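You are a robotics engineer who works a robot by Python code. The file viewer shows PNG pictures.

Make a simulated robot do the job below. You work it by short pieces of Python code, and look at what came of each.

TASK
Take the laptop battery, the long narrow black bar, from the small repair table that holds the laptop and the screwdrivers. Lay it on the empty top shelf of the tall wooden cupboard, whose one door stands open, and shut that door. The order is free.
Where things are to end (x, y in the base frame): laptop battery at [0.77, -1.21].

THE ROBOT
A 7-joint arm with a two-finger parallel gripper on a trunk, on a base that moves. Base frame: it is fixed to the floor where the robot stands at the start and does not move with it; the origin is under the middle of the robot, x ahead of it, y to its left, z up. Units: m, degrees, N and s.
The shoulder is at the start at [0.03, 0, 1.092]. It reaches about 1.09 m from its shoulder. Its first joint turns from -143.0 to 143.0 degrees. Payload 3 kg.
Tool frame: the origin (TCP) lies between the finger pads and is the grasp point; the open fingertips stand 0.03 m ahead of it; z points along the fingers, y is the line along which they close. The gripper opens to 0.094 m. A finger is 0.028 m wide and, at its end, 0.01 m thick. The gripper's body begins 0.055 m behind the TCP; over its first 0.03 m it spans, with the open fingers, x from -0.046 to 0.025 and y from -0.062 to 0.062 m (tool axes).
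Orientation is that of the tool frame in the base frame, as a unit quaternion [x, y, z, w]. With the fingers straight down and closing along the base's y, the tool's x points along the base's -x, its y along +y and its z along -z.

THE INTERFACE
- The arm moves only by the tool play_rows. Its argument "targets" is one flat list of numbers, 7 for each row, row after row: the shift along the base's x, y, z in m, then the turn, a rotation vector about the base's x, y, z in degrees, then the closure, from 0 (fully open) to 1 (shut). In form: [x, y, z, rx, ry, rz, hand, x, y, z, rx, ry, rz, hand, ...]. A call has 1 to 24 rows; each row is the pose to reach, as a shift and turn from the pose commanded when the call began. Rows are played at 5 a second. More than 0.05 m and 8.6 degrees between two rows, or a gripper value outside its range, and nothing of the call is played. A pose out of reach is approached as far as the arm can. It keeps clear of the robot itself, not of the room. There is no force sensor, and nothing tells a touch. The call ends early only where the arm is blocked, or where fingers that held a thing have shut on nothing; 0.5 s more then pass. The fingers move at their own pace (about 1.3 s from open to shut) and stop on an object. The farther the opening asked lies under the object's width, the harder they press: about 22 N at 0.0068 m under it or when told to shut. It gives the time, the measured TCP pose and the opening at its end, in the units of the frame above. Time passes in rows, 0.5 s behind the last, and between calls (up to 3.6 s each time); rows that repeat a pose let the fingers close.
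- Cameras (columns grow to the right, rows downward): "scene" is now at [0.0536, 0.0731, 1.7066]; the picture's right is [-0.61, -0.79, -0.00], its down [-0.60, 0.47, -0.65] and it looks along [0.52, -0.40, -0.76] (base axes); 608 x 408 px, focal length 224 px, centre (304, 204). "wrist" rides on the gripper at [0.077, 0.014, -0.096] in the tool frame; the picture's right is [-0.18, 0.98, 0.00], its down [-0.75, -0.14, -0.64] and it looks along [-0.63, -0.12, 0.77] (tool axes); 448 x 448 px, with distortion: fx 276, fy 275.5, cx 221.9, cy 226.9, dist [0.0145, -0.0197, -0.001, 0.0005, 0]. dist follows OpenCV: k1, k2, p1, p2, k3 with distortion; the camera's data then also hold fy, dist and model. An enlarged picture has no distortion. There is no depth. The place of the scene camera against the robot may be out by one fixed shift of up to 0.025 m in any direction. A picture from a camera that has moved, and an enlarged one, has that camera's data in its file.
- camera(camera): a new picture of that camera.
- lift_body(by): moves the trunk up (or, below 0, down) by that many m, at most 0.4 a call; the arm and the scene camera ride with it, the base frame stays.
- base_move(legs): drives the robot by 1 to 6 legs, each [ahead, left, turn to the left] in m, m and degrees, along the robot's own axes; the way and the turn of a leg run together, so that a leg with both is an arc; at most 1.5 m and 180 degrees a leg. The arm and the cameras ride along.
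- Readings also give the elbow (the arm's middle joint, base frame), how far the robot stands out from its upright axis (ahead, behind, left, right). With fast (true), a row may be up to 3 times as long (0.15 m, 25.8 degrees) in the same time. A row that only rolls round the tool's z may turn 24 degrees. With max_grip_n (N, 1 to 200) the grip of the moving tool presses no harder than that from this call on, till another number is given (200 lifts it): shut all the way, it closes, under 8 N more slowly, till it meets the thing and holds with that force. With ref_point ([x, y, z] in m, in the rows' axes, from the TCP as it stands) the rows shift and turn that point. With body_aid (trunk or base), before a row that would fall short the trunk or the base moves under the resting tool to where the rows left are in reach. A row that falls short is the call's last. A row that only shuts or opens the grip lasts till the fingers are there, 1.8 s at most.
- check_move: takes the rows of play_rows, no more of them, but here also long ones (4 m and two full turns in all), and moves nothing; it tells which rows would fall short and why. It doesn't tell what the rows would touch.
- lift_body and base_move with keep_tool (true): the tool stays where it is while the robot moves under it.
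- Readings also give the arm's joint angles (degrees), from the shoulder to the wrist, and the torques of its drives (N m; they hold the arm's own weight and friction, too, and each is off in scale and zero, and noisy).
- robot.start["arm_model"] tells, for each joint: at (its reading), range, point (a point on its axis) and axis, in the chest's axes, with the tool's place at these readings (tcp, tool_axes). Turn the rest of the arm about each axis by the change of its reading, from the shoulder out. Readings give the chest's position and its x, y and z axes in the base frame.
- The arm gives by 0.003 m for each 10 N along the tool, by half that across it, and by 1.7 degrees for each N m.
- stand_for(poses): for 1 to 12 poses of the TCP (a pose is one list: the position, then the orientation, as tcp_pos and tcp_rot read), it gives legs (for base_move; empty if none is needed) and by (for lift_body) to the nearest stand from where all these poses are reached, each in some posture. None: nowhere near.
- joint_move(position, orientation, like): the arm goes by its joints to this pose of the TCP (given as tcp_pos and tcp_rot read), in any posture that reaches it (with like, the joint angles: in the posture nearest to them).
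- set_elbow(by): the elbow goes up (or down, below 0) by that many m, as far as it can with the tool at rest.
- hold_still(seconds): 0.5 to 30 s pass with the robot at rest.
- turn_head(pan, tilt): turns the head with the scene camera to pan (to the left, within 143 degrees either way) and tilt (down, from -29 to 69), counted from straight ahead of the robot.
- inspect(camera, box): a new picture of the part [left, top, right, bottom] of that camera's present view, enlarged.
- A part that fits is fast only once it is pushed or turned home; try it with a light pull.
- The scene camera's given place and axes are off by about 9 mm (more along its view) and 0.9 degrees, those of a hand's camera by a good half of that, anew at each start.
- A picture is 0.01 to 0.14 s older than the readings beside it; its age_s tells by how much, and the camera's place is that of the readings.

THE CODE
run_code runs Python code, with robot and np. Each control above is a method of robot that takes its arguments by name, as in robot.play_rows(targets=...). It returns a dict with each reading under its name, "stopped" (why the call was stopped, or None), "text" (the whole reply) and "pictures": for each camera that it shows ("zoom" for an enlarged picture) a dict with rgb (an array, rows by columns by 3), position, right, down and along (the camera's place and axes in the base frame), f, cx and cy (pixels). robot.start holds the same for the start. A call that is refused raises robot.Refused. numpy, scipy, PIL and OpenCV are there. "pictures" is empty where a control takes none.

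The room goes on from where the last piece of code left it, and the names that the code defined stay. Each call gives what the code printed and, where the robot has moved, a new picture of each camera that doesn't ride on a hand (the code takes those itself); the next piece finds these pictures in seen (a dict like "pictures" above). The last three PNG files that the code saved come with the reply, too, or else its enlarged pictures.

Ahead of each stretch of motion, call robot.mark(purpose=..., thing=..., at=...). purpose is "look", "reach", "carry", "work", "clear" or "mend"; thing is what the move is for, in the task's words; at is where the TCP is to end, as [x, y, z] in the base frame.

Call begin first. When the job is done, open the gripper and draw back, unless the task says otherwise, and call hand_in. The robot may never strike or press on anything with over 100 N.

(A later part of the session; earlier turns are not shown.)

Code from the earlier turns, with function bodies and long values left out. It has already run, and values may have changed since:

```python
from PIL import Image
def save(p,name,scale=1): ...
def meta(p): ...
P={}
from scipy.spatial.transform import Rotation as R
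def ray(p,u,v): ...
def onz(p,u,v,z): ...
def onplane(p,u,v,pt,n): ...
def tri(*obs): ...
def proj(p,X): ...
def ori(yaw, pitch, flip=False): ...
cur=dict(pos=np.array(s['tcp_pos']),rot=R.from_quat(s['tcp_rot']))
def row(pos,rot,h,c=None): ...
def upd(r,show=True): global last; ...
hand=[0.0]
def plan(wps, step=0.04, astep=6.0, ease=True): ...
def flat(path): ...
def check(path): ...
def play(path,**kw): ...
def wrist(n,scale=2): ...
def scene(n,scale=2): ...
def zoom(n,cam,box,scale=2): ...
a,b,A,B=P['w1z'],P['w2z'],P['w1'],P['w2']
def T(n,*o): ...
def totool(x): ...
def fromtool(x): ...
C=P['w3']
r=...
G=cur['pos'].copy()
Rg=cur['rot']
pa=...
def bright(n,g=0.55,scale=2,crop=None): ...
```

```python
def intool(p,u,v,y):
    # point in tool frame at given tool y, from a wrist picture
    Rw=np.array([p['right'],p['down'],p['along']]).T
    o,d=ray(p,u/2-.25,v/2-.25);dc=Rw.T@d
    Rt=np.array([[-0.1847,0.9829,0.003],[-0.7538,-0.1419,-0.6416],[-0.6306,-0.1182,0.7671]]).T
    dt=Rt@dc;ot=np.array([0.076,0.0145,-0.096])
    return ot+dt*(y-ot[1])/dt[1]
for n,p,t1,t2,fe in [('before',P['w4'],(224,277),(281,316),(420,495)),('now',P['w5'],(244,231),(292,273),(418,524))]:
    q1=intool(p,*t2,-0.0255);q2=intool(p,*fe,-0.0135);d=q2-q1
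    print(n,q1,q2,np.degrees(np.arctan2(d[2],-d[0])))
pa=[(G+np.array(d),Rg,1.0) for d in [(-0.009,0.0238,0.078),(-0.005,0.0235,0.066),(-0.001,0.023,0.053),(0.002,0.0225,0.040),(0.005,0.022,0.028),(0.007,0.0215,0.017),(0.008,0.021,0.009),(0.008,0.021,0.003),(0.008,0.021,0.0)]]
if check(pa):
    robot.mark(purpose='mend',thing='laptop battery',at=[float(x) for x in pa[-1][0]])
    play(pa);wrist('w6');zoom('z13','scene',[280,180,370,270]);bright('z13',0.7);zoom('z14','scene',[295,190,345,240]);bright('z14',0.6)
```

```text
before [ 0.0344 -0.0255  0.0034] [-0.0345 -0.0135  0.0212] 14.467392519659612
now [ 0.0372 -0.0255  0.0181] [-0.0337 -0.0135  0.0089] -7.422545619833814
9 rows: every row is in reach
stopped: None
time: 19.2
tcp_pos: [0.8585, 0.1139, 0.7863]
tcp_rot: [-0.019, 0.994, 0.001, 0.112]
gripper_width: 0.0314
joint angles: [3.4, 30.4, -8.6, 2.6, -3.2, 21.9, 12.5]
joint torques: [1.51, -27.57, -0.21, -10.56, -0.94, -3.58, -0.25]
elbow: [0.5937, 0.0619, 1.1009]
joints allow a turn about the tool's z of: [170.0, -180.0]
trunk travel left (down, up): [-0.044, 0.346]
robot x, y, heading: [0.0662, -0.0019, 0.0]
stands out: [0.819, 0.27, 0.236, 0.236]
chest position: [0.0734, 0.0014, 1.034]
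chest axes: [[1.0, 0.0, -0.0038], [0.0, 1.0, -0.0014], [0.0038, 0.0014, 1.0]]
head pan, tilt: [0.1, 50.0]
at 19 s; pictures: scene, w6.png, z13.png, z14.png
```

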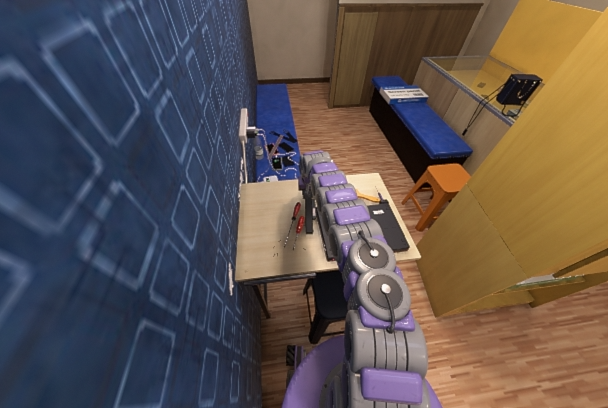

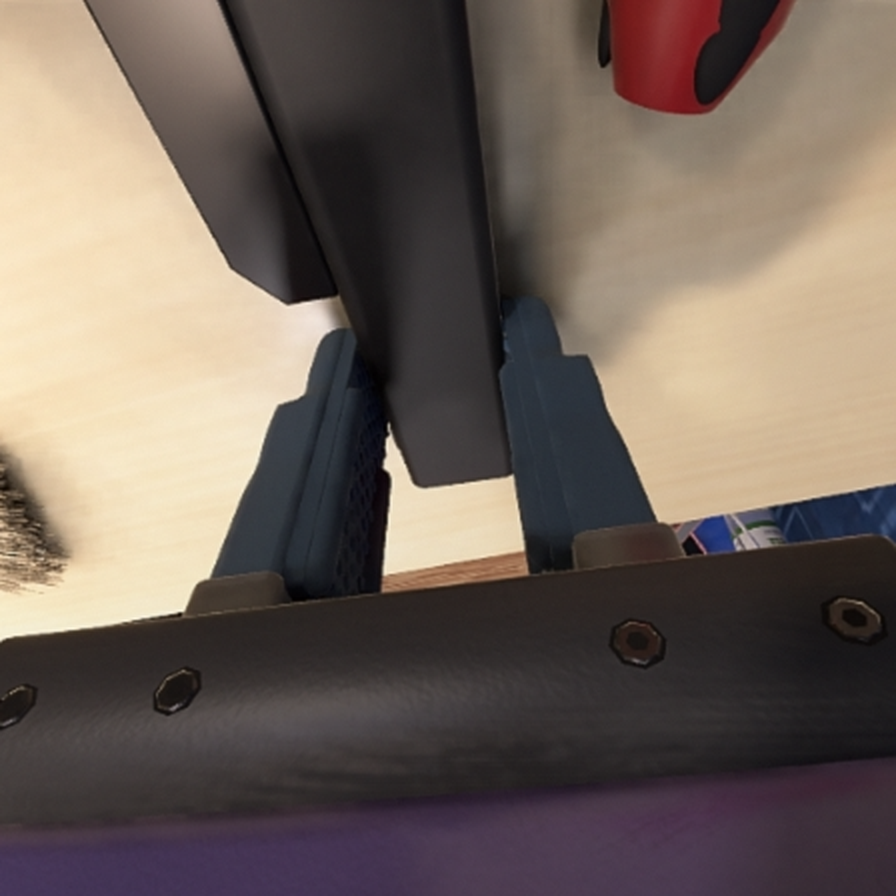

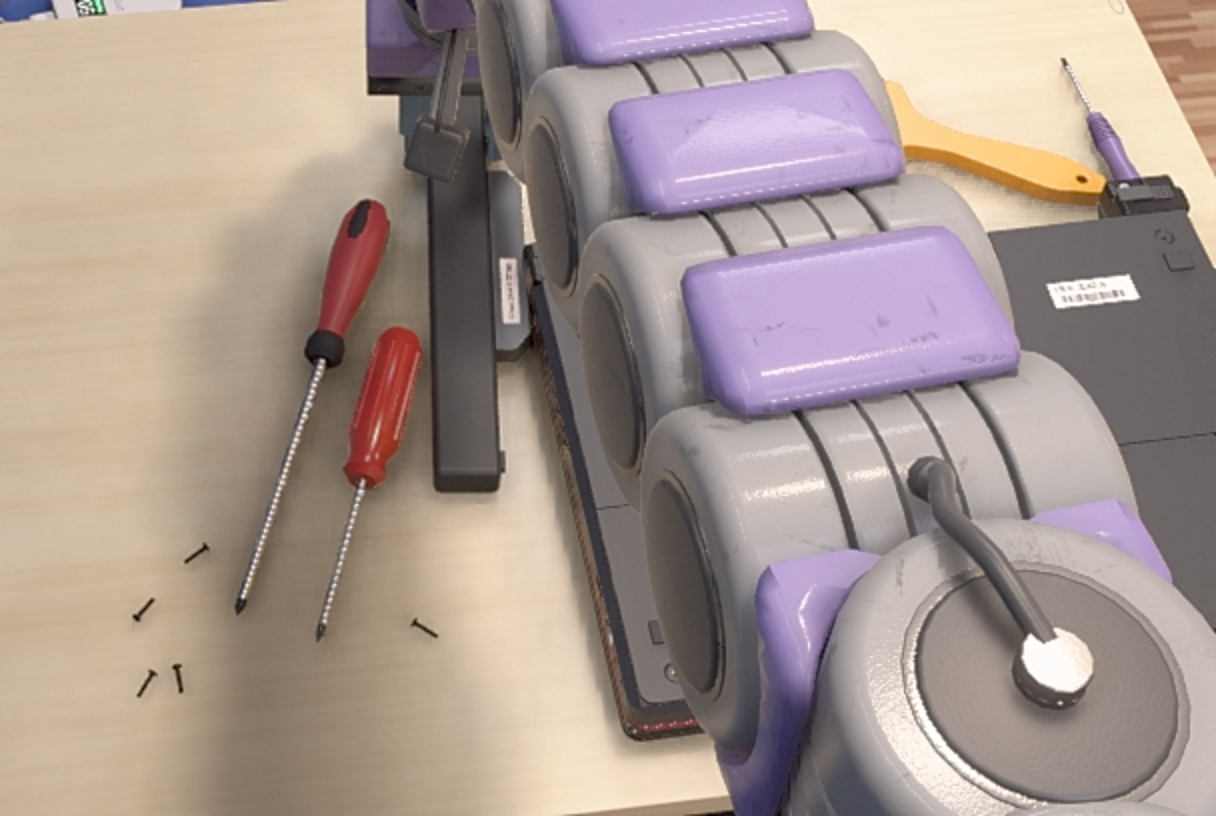

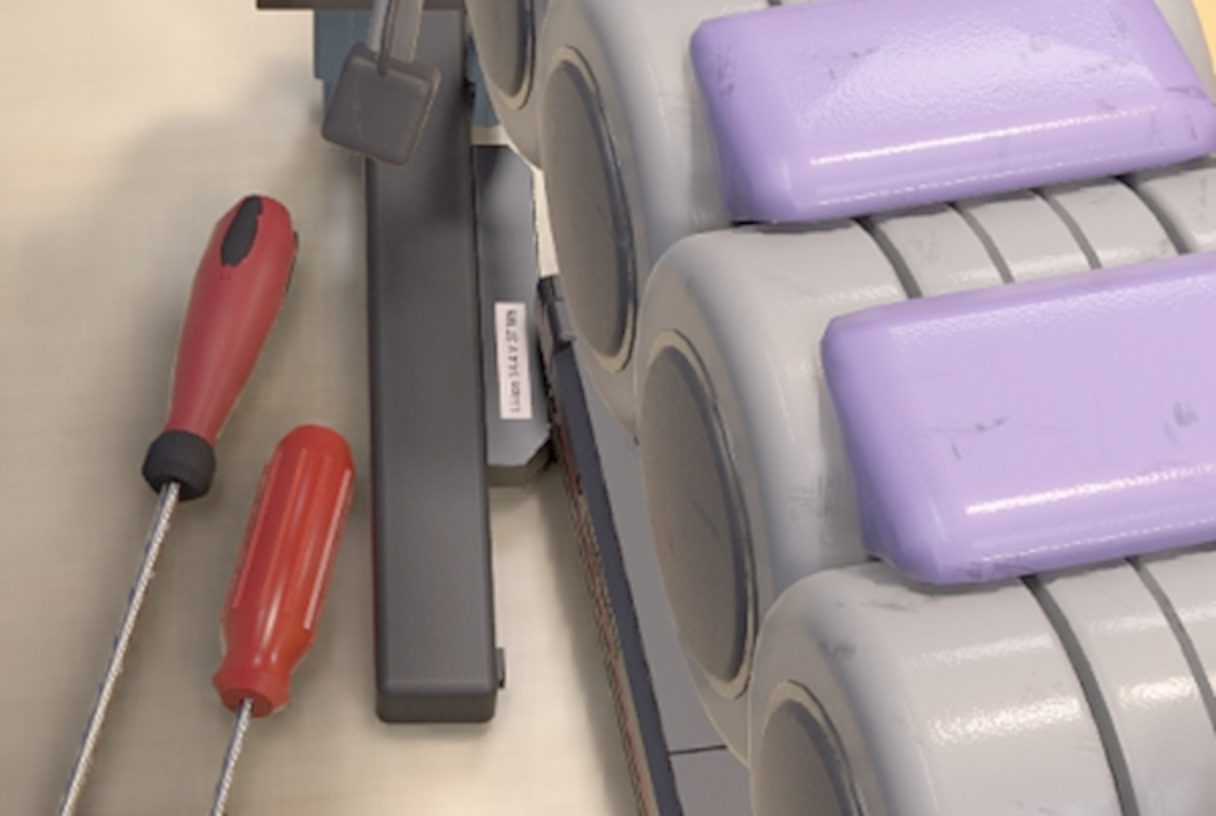

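```python
cur['pos']=np.array([0.8575,0.1127,0.7856]);cur['rot']=R.from_quat([-0.0215,0.993,0.001,0.117])
R2=ori(2.5,22);G2=np.array([0.846,0.1133,0.7842])
pa=[(cur['pos'].copy(),cur['rot'],0.54),(np.array([0.852,0.113,0.7855]),ori(2.5,18),0.54),(G2,R2,0.54)]
if check(pa):
    robot.mark(purpose='mend',thing='laptop battery',at=[float(x) for x in G2])
    play(pa);wrist('w7');zoom('z15','scene',[295,185,345,240]);bright('z15',0.6)
```

```text
3 rows: every row is in reach
stopped: None
time: 20.5
tcp_pos: [0.8461, 0.1136, 0.7818]
tcp_rot: [-0.022, 0.981, 0.003, 0.191]
gripper_width: 0.0438
joint angles: [7.1, 26.8, -12.3, 9.7, -3.1, 12.8, 17.4]
joint torques: [0.97, -17.08, -0.29, -7.33, -0.38, 1.2, -0.07]
elbow: [0.5736, 0.0643, 1.1325]
joints allow a turn about the tool's z of: [180.0, -190.0]
trunk travel left (down, up): [-0.044, 0.346]
robot x, y, heading: [0.0662, -0.0019, 0.0]
stands out: [0.801, 0.27, 0.236, 0.236]
chest position: [0.0746, 0.0012, 1.0372]
chest axes: [[1.0, 0.0001, -0.0034], [-0.0001, 1.0, -0.001], [0.0034, 0.001, 1.0]]
head pan, tilt: [0.1, 50.0]
at 21 s; pictures: scene, w7.png, z15.png
```

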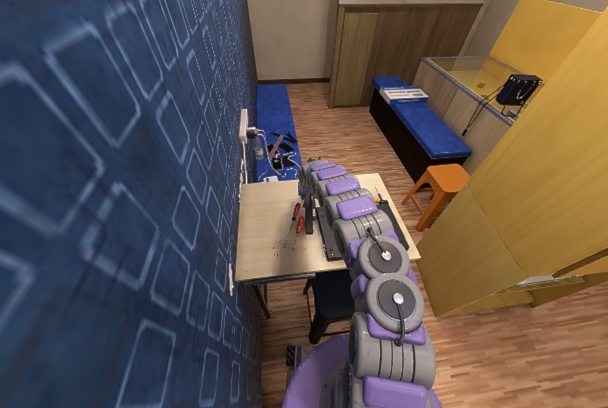

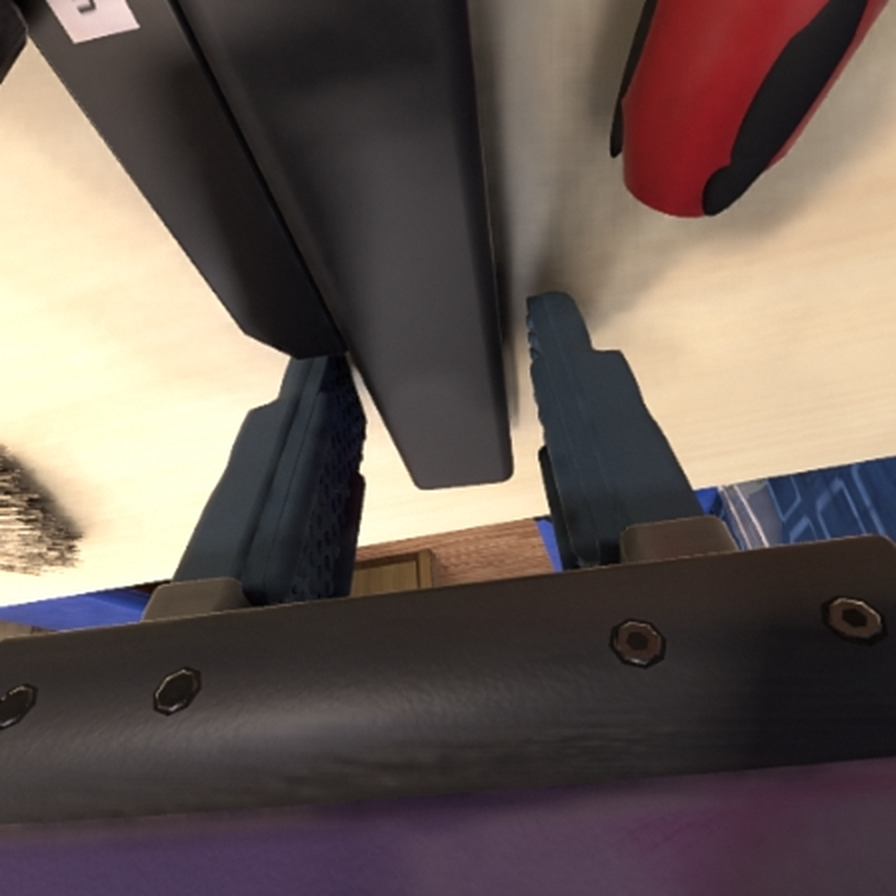

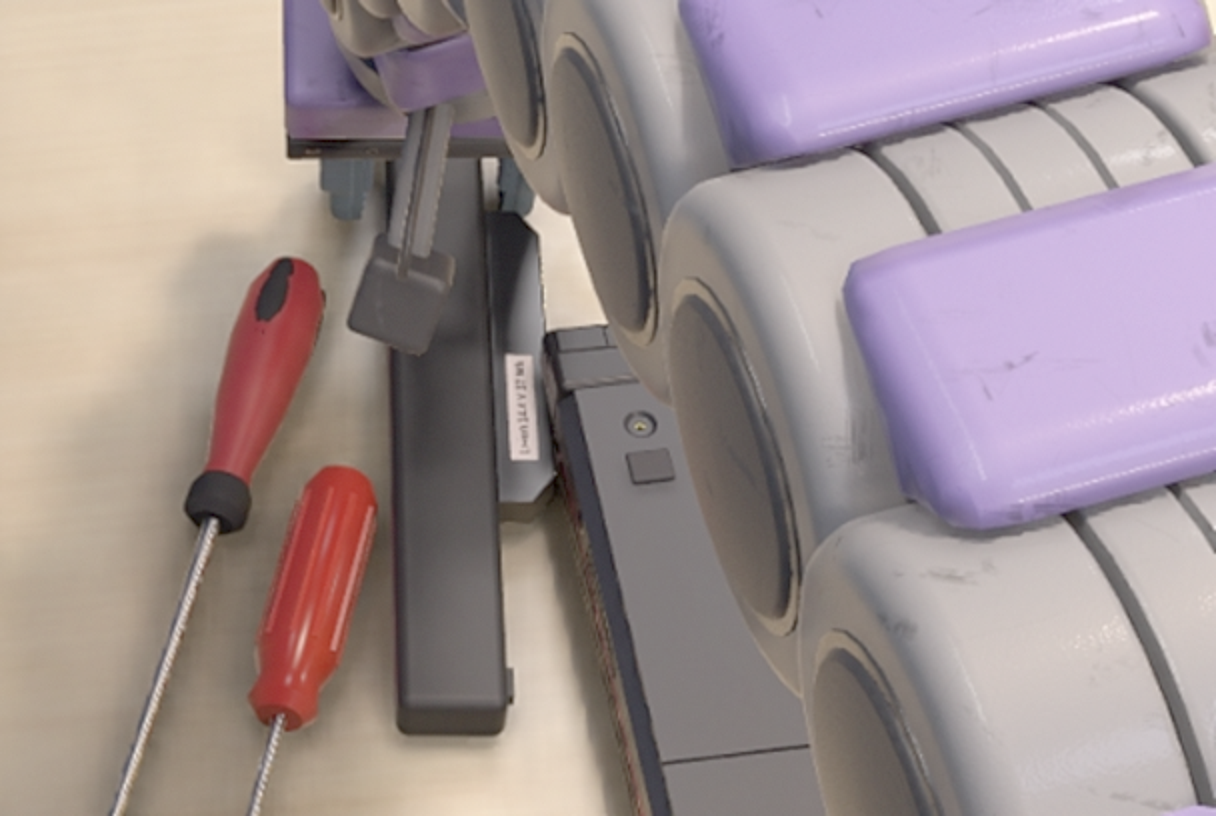

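```python
G2=cur['pos']+np.array([0,0,0.0008])
pa=[(G2,ori(2.5,22),1.0)]
for t in (0.08,0.22,0.38,0.54,0.7,0.86,1.0):
    yw=2.5+6*t;L=0.1212+0.037*t
    pa.append((np.array([0.725+L*np.cos(np.radians(yw)),0.1083+0.0035*t+L*np.sin(np.radians(yw)),G2[2]+0.001*min(1,3*t)]),ori(yw,22),1.0))
if check(pa):
    robot.mark(purpose='work',thing='laptop battery',at=[float(x) for x in pa[-1][0]])
    play(pa);wrist('w8');zoom('z16','scene',[280,180,370,270]);bright('z16',0.7);zoom('z17','scene',[295,185,345,240]);bright('z17',0.6)
```

```text
8 rows: every row is in reach
stopped: None
time: 22.4
tcp_pos: [0.8796, 0.1364, 0.7839]
tcp_rot: [-0.073, 0.979, 0.011, 0.191]
gripper_width: 0.0317
joint angles: [7.1, 30.7, -11.9, 3.3, -5.0, 17.6, 10.2]
joint torques: [1.72, -21.62, -0.93, -6.23, -0.39, -0.08, -0.04]
elbow: [0.5881, 0.067, 1.0922]
joints allow a turn about the tool's z of: [180.0, -180.0]
trunk travel left (down, up): [-0.044, 0.346]
robot x, y, heading: [0.0662, -0.0019, 0.0]
stands out: [0.838, 0.27, 0.236, 0.236]
chest position: [0.0749, 0.0013, 1.0372]
chest axes: [[1.0, 0.0001, -0.0037], [-0.0001, 1.0, -0.0012], [0.0037, 0.0012, 1.0]]
head pan, tilt: [0.1, 50.0]
at 22 s; pictures: scene, w8.png, z16.png, z17.png
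```

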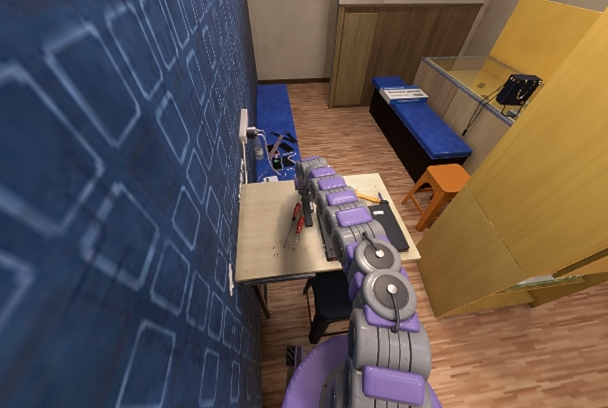

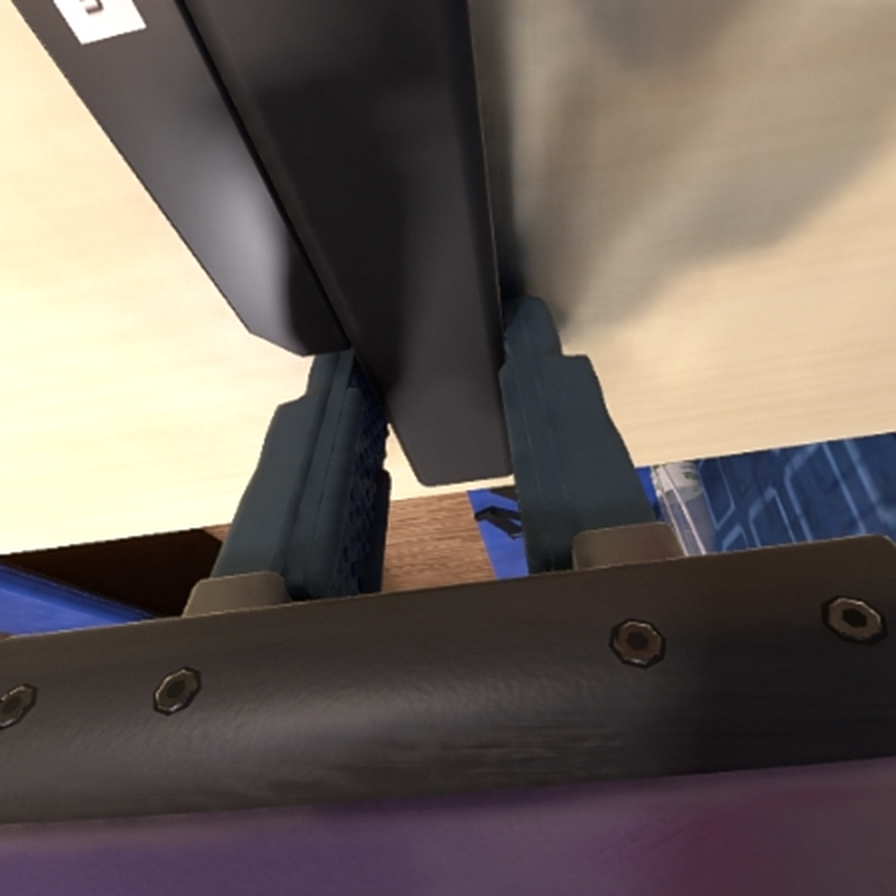

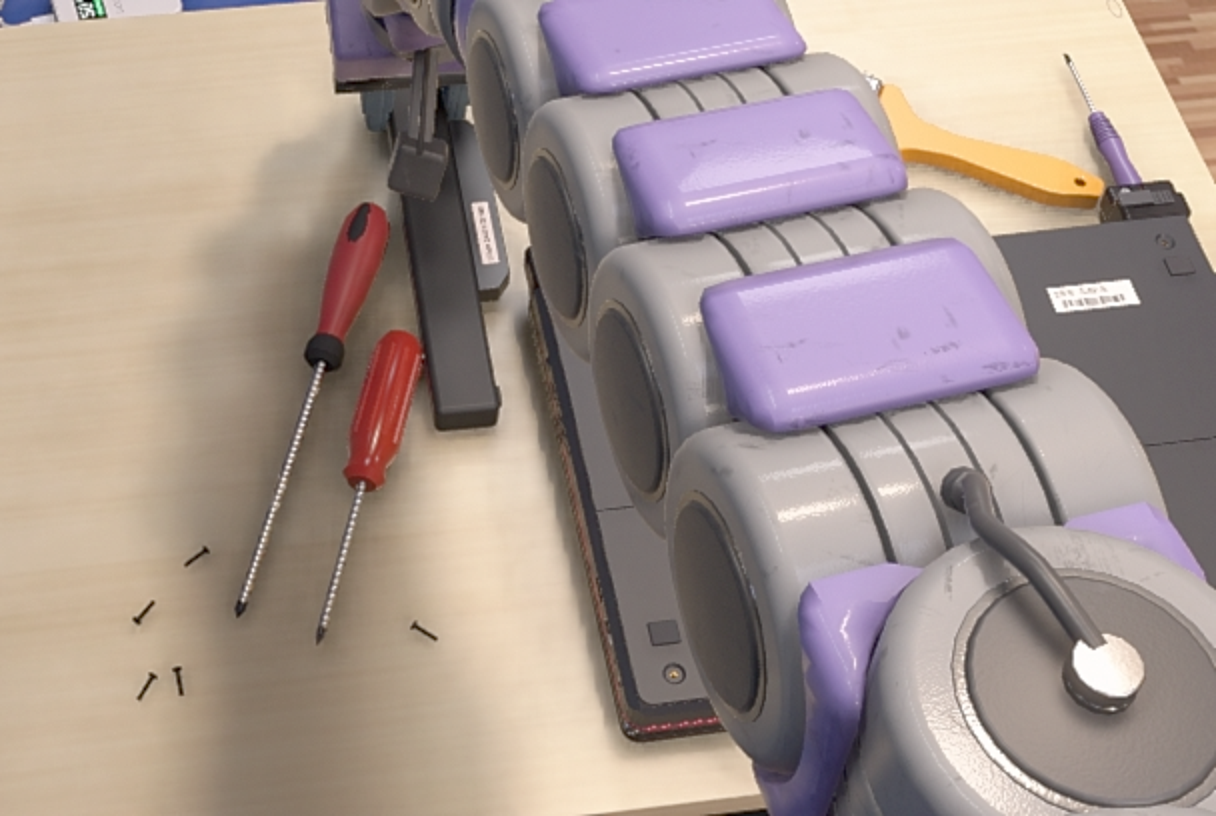

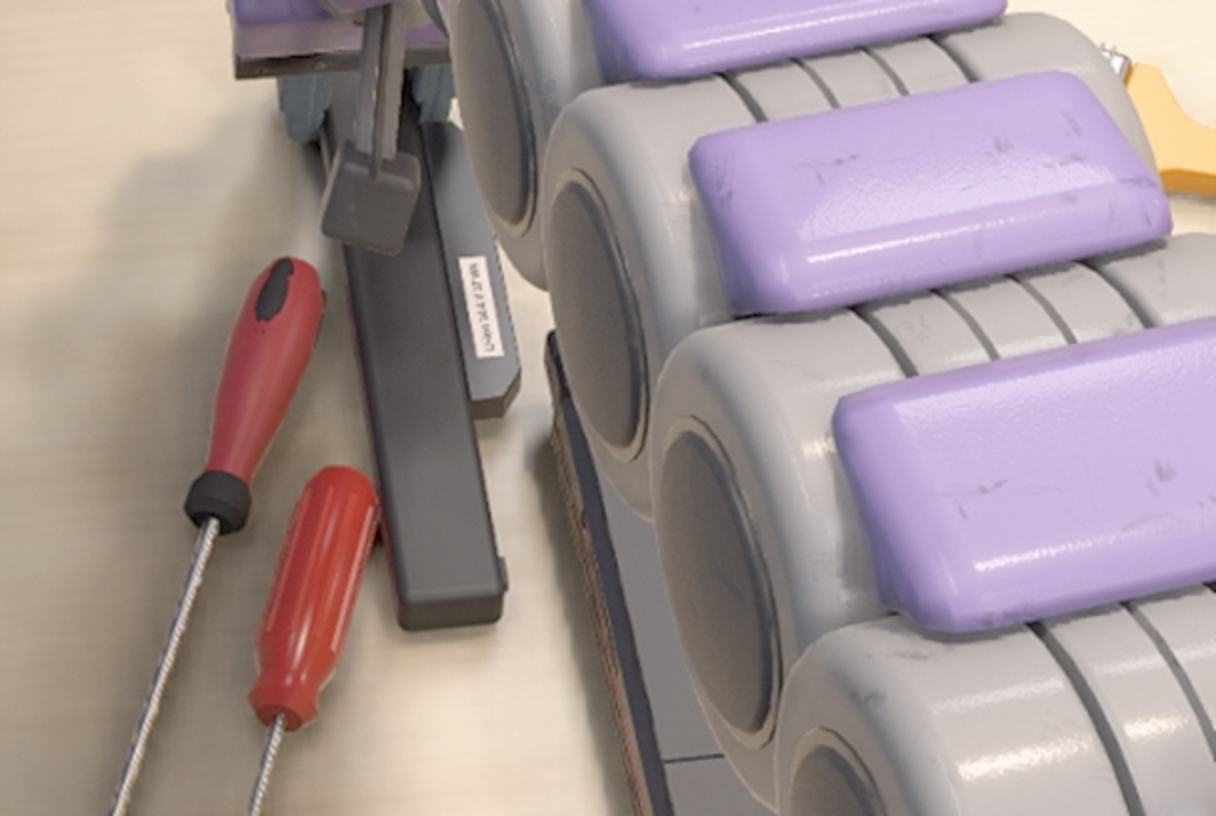

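```python
G3=cur['pos'].copy();R3=ori(8.5,22)
pa=[(G3+np.array(d),R3,1.0) for d in [(0,0,0.005),(0,0,0.015),(0,0.001,0.028),(-0.001,0.002,0.044),(-0.002,0.003,0.06),(-0.004,0.003,0.072)]]
if check(pa):
    robot.mark(purpose='carry',thing='laptop battery',at=[float(x) for x in pa[-1][0]])
    play(pa);wrist('w9');zoom('z18','scene',[275,165,375,270]);bright('z18',0.7)
```

```text
6 rows: every row is in reach
stopped: None
time: 24.7
tcp_pos: [0.8782, 0.1384, 0.8573]
tcp_rot: [-0.072, 0.979, 0.017, 0.19]
gripper_width: 0.0316
joint angles: [8.4, 27.6, -12.9, 4.5, -0.1, 18.9, 9.5]
joint torques: [1.17, -25.47, -0.27, -6.88, -0.42, -0.63, 0.0]
elbow: [0.5804, 0.0643, 1.152]
joints allow a turn about the tool's z of: [180.0, -180.0]
trunk travel left (down, up): [-0.044, 0.346]
robot x, y, heading: [0.0662, -0.0019, 0.0]
stands out: [0.835, 0.27, 0.236, 0.236]
chest position: [0.075, 0.0013, 1.0372]
chest axes: [[1.0, 0.0001, -0.0038], [-0.0001, 1.0, -0.0012], [0.0038, 0.0012, 1.0]]
head pan, tilt: [0.1, 50.0]
at 25 s; pictures: scene, w9.png, z18.png
```

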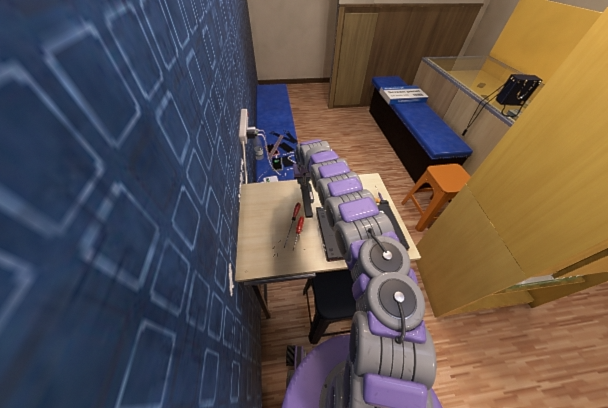

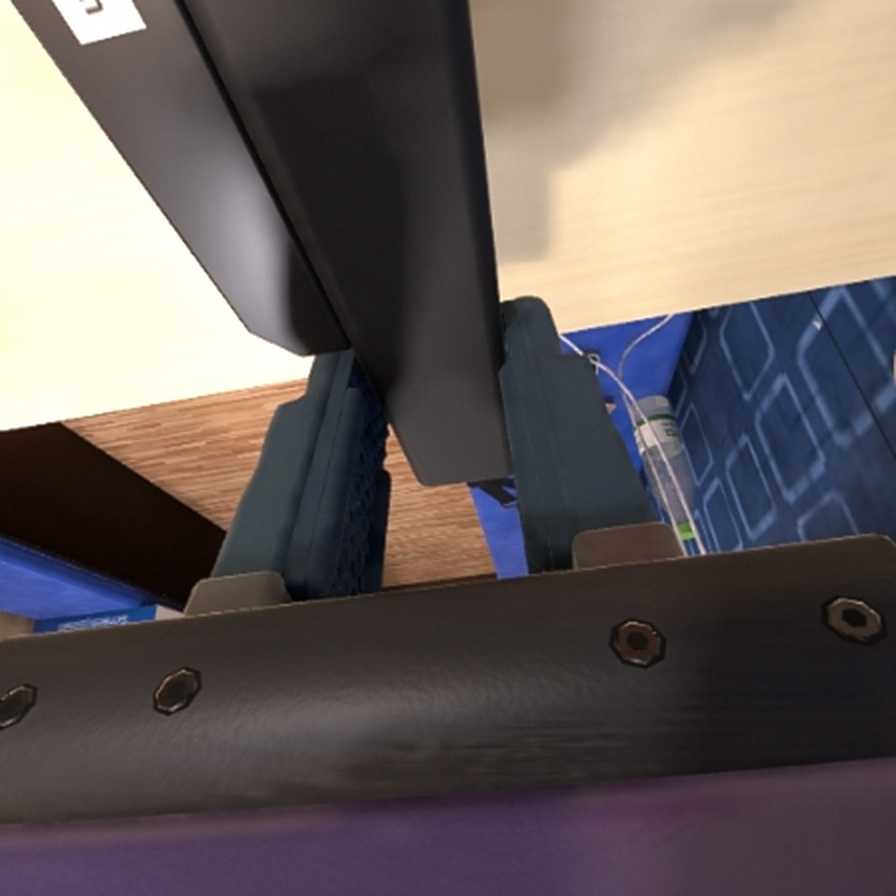

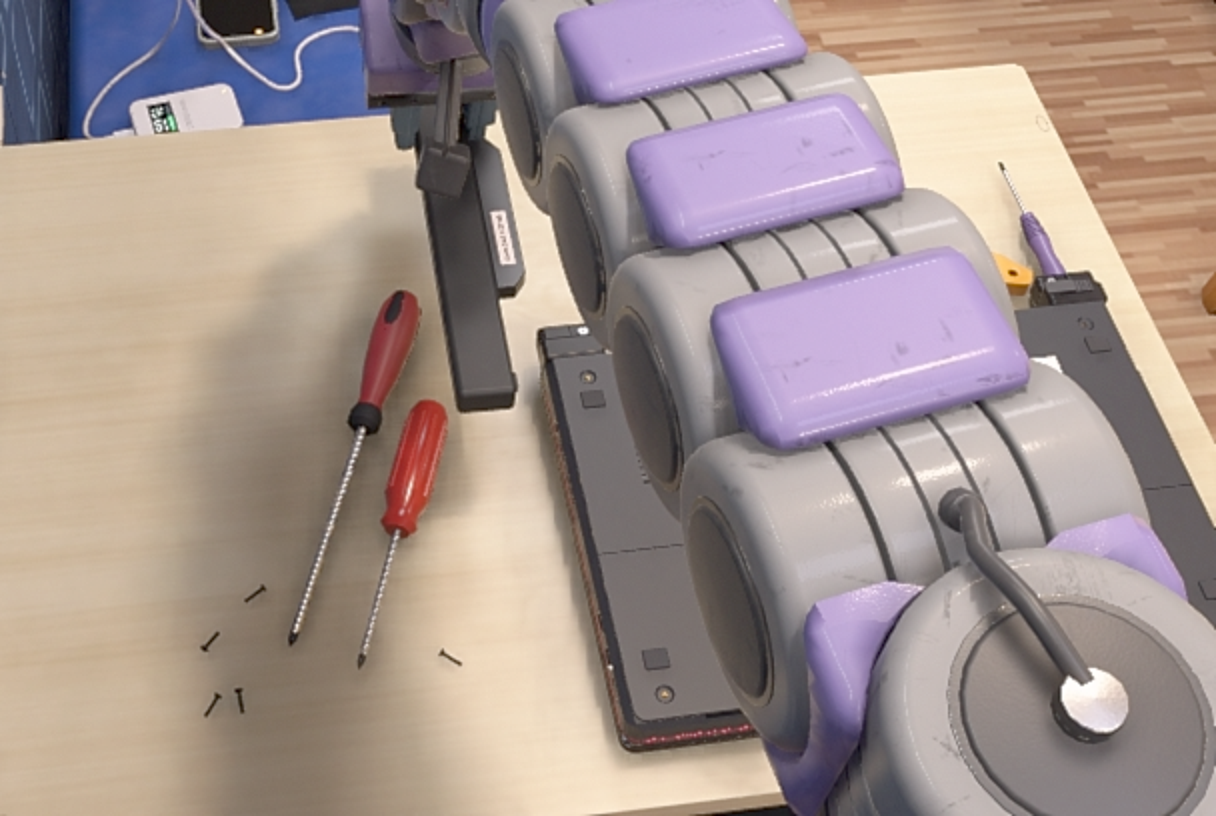

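```python
pa=plan([([0.83,0.11,0.98],ori(6,22),1.0),([0.63,0.0,1.24],ori(0,22),1.0)],step=0.035)
if check(pa):
    robot.mark(purpose='carry',thing='laptop battery',at=[0.63,0.0,1.48])
    play(pa)
    r=robot.lift_body(by=0.24);upd(r)
    wrist('w10',1)
    robot.mark(purpose='look',thing='the way to the cupboard',at=[0.63,0.0,1.48])
    r=robot.turn_head(pan=-125,tilt=48);upd(r,False);scene('s3')
```

```text
15 rows: every row is in reach
stopped: None
time: 28.8
tcp_pos: [0.6298, 0.0011, 1.2406]
tcp_rot: [-0.002, 0.981, 0.002, 0.191]
gripper_width: 0.0316
joint angles: [11.0, 3.9, -7.6, 19.0, 18.1, 23.2, -8.3]
joint torques: [1.93, -15.07, 2.3, -6.02, -0.21, -0.94, -0.03]
elbow: [0.3137, 0.0264, 1.4948]
joints allow a turn about the tool's z of: [190.0, -190.0]
trunk travel left (down, up): [-0.044, 0.346]
robot x, y, heading: [0.0662, -0.0019, 0.0]
stands out: [0.584, 0.271, 0.236, 0.236]
chest position: [0.0708, 0.0004, 1.0364]
chest axes: [[1.0, 0.0001, -0.0019], [-0.0001, 1.0, -0.0007], [0.0019, 0.0007, 1.0]]
head pan, tilt: [0.1, 50.0]
stopped: None
time: 32.0
tcp_pos: [0.63, 0.0007, 1.4788]
tcp_rot: [-0.002, 0.981, 0.001, 0.191]
gripper_width: 0.0316
joint angles: [10.9, 3.9, -7.5, 19.2, 17.9, 23.1, -8.3]
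joint torques: [1.13, -14.9, 1.95, -7.32, -0.15, -0.77, 0.0]
elbow: [0.3147, 0.0266, 1.7324]
trunk travel left (down, up): [-0.284, 0.106]
robot x, y, heading: [0.0662, -0.0019, 0.0]
stands out: [0.584, 0.271, 0.236, 0.236]
chest position: [0.0721, 0.0001, 1.2766]
chest axes: [[1.0, 0.0001, -0.002], [-0.0001, 1.0, -0.0007], [0.002, 0.0007, 1.0]]
head pan, tilt: [0.1, 50.0]
at 34 s; pictures: scene, w10.png, s3.png
```

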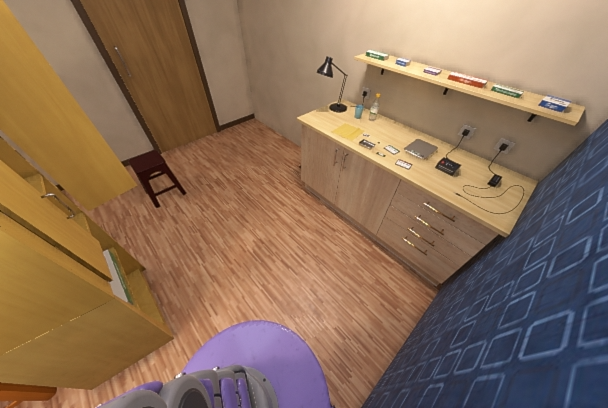

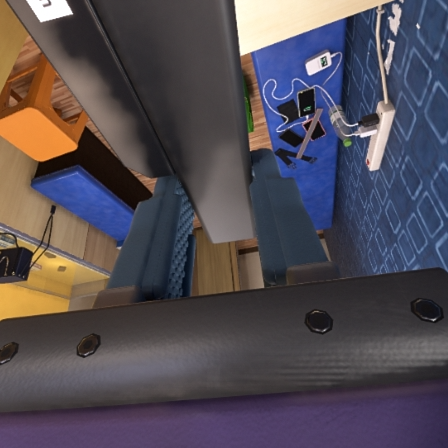

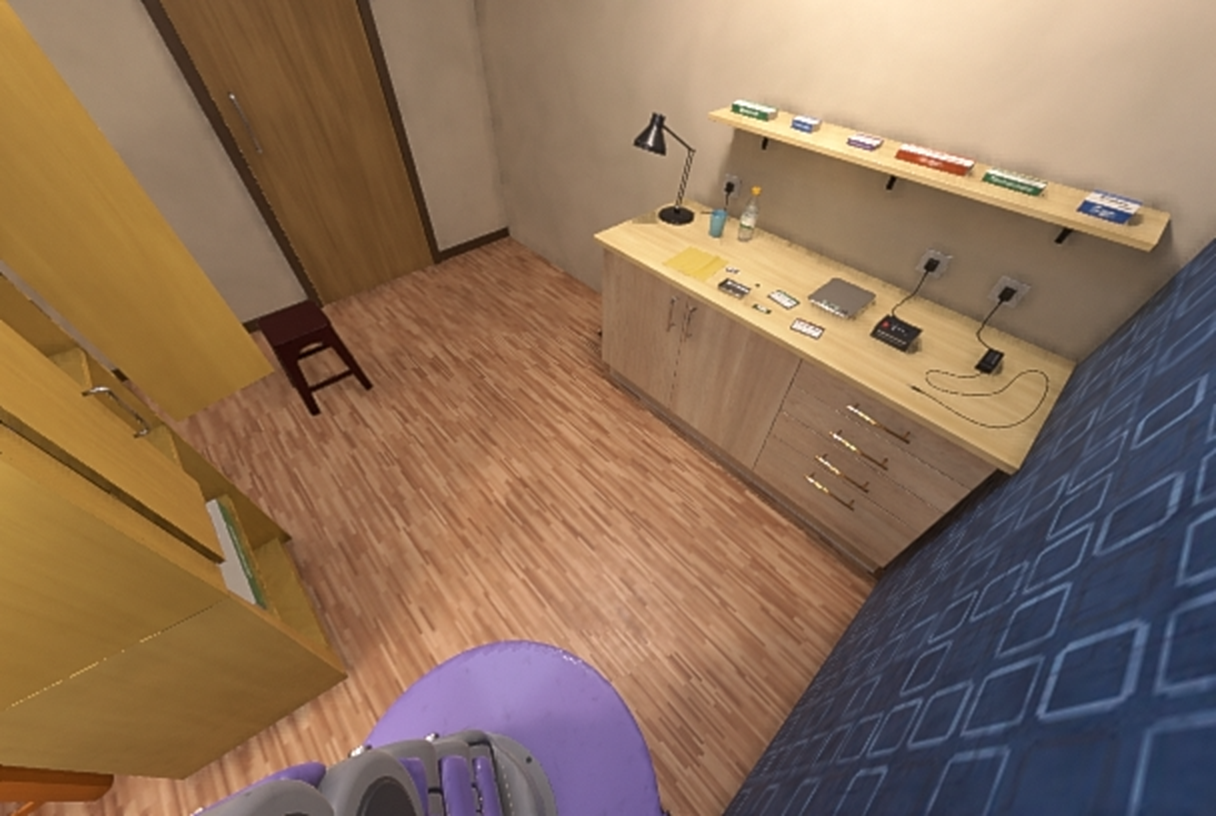

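```python
p=P['s3'];meta(p)
for n,uv in dict(cFL=(346,677),cBL=(183,778),cFR=(290,540),wall1=(878,578),wall2=(725,812),counter=(605,375),st1=(314,413),st2=(370,388)).items(): print(n,onz(p,uv[0]/2,uv[1]/2,0))
print('door bottom free',tri((p,273/2,371/2),(P['z4'],836/2,715/2)))
print('door bottom hinge',tri((p,177/2,422/2),(P['z4'],553/2,704/2)))
for z in (0.6,0.65,0.7): print(z,onz(p,273/2,371/2,z),onz(p,177/2,422/2,z),onz(P['z4'],836/2,715/2,z),onz(P['z4'],553/2,704/2,z))
```

```text
{'position': array([-0.0163,  0.0558,  1.8084]), 'right': array([-0.8191,  0.5736,  0.0012]), 'down': array([ 0.4245,  0.6076, -0.6714]), 'along': array([-0.3859, -0.5494, -0.7411]), 'f': 223.5, 'cx': 304.0, 'cy': 204.0, 'age_s': 0.039} (408, 608, 3)
cFL [ 0.5355 -0.7648  0.    ]
cBL [ 1.0206 -0.7688  0.    ]
cFR [ 0.6034 -1.4407  0.    ]
wall1 [-1.3225  0.1069  0.    ]
wall2 [-0.307   0.2569  0.    ]
counter [-1.093  -1.5083  0.    ]
st1 [ 0.364 -2.164  0.   ]
st2 [ 0.063  -2.1853  0.    ]
door bottom free (array([-0.0594,  0.351 ,  2.0069]), [0.0123, 0.0123])
door bottom hinge (array([-0.1847,  0.5049,  2.1293]), [0.0063, 0.0063])
0.6 [ 0.3232 -1.7567  0.6   ] [ 0.6442 -1.6595  0.6   ] [ 0.3448 -1.7041  0.6   ] [ 0.6694 -1.6089  0.6   ]
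0.65 [ 0.3091 -1.6817  0.65  ] [ 0.6168 -1.5885  0.65  ] [ 0.3309 -1.6311  0.65  ] [ 0.6417 -1.54    0.65  ]
0.7 [ 0.2951 -1.6067  0.7   ] [ 0.5895 -1.5175  0.7   ] [ 0.317  -1.5582  0.7   ] [ 0.614  -1.4711  0.7   ]
at 34 s; pictures: none, as the robot has not moved
```

```python
robot.mark(purpose='carry',thing='laptop battery',at=[0.40,-1.26,1.48])
r=robot.base_move(legs=[[-0.30,-0.47,0],[0,-0.89,10]]);upd(r)
r=robot.turn_head(pan=-8,tilt=25);upd(r,False)
scene('s4');wrist('w11');meta(P['s4'])
```

```text
stopped: None
time: 41.8
tcp_pos: [0.3936, -1.2544, 1.4799]
tcp_rot: [-0.086, 0.978, 0.018, 0.191]
gripper_width: 0.0316
joint angles: [10.8, 3.9, -7.6, 19.0, 18.0, 23.2, -7.9]
joint torques: [0.78, -14.76, 1.76, -6.85, -0.01, -0.78, -0.09]
elbow: [0.0796, -1.2825, 1.7327]
trunk travel left (down, up): [-0.284, 0.106]
robot x, y, heading: [-0.1551, -1.3482, 9.9]
stands out: [0.584, 0.297, 0.263, 0.264]
chest position: [-0.1534, -1.3531, 1.2758]
chest axes: [[0.9851, 0.1719, -0.0019], [-0.1719, 0.9851, 0.0033], [0.0025, -0.0029, 1.0]]
head pan, tilt: [-125.0, 47.9]
{'position': array([-0.0805, -1.2101,  1.8549]), 'right': array([ 0.0306, -0.9995,  0.0009]), 'down': array([-0.4233, -0.0137, -0.9059]), 'along': array([ 0.9055,  0.0273, -0.4236]), 'f': 223.5, 'cx': 304.0, 'cy': 204.0, 'age_s': 0.03} (408, 608, 3)
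at 44 s; pictures: scene, s4.png, w11.png
```

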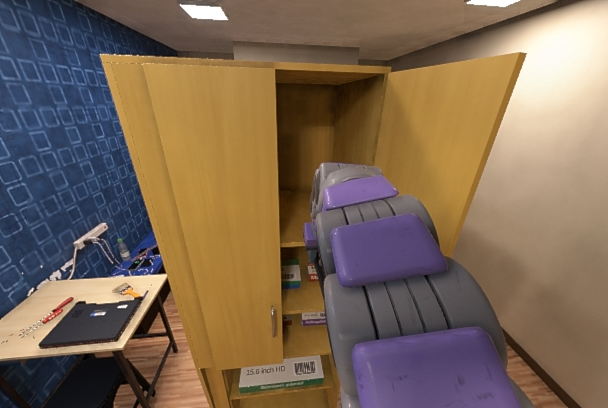

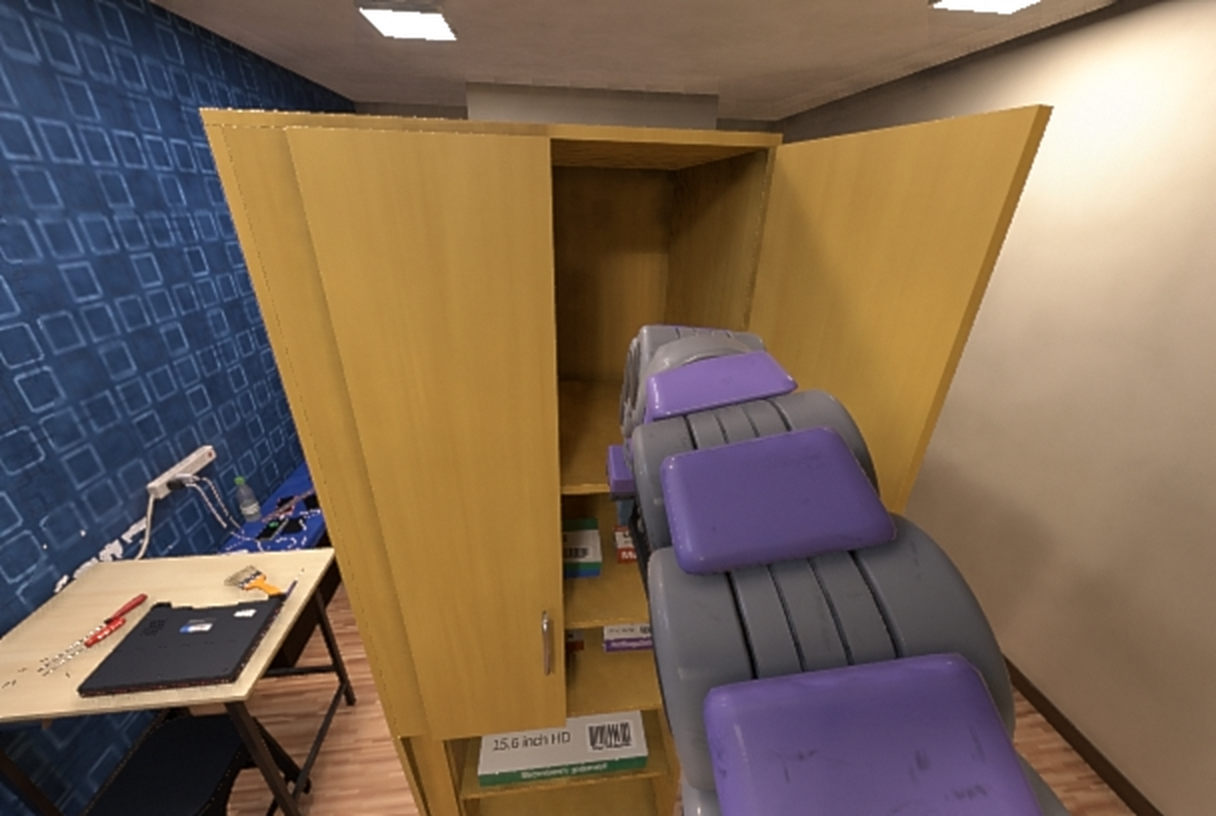

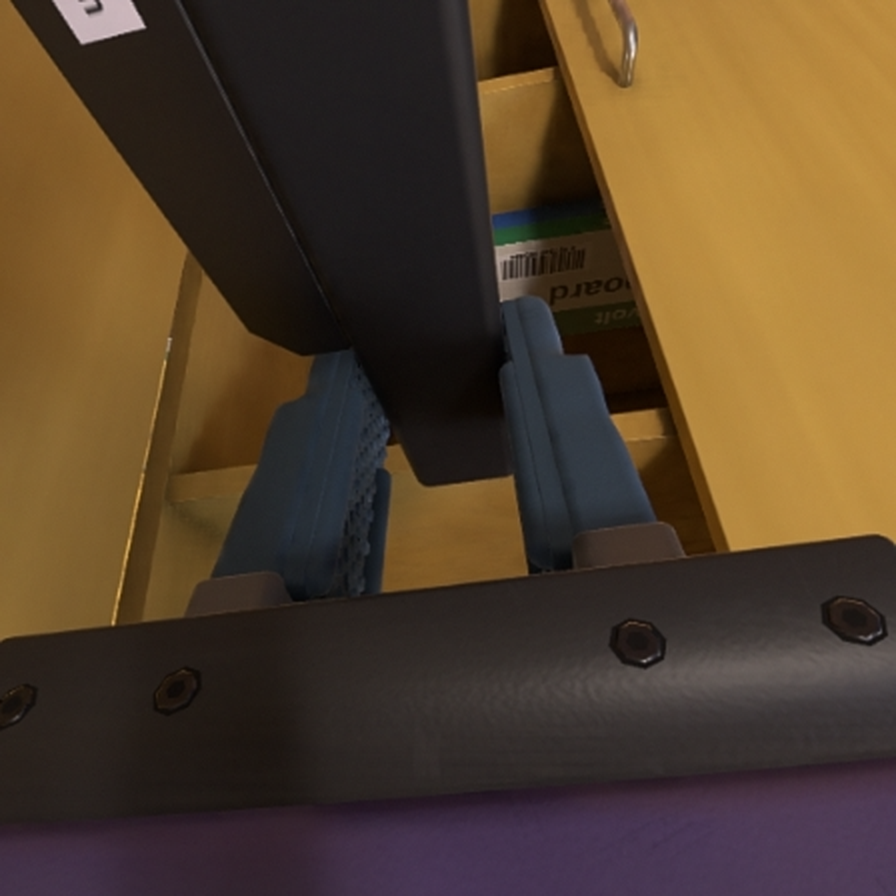

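```python
zoom('y1','scene',[255,40,415,147]);zoom('y2','scene',[235,225,345,380]);zoom('y3','scene',[250,175,350,255]);bright('y3',0.7)
P['y4']=robot.inspect(camera='scene',box=[470,30,570,97])['pictures']['zoom']
P['y5']=robot.inspect(camera='scene',box=[80,30,180,97])['pictures']['zoom']
p=P['s4']
T('top FL',(p,200,108),(P['z3'],223,75))
T('top FR',(p,782,135),(P['z3'],553,241))
T('closed top edge',(p,551,138),(P['z3'],481,228))
T('closed top hinge',(p,286,127),(P['z3'],330,145))
T('door free top',(p,1038,105),(P['z3'],917,267))
T('door hinge top',(p,778,146),(P['z3'],573,260))
T('handle top',(p,546,614),(P['z4'],467,526),(P['w11'],625,82))
T('handle top sc',(p,546,614),(P['z4'],467,526))
T('shelf right',(P['w11'],166,502),(P['z4'],538,99))
```

```text
top FL [ 0.4884 -0.7453  1.9446] [0.0007, 0.0007]
top FR [ 0.5804 -1.4078  1.9328] [0.0043, 0.0043]
closed top edge [ 0.5222 -1.1248  1.9178] [0.0019, 0.0019]
closed top hinge [ 0.4831 -0.8392  1.9263] [0.0002, 0.0002]
door free top [ 0.2776 -1.4808  1.9121] [0.0009, 0.0009]
door hinge top [ 0.5582 -1.3983  1.9173] [0.0028, 0.0028]
handle top [ 0.5242 -1.0807  1.1261] [0.0111, 0.0076, 0.0168]
handle top sc [ 0.5262 -1.0722  1.1345] [0.0007, 0.0007]
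shelf right [ 0.6006 -1.4134  1.3971] [0.0037, 0.0037]
at 44 s; pictures: y1.png, y2.png, y3.png
```

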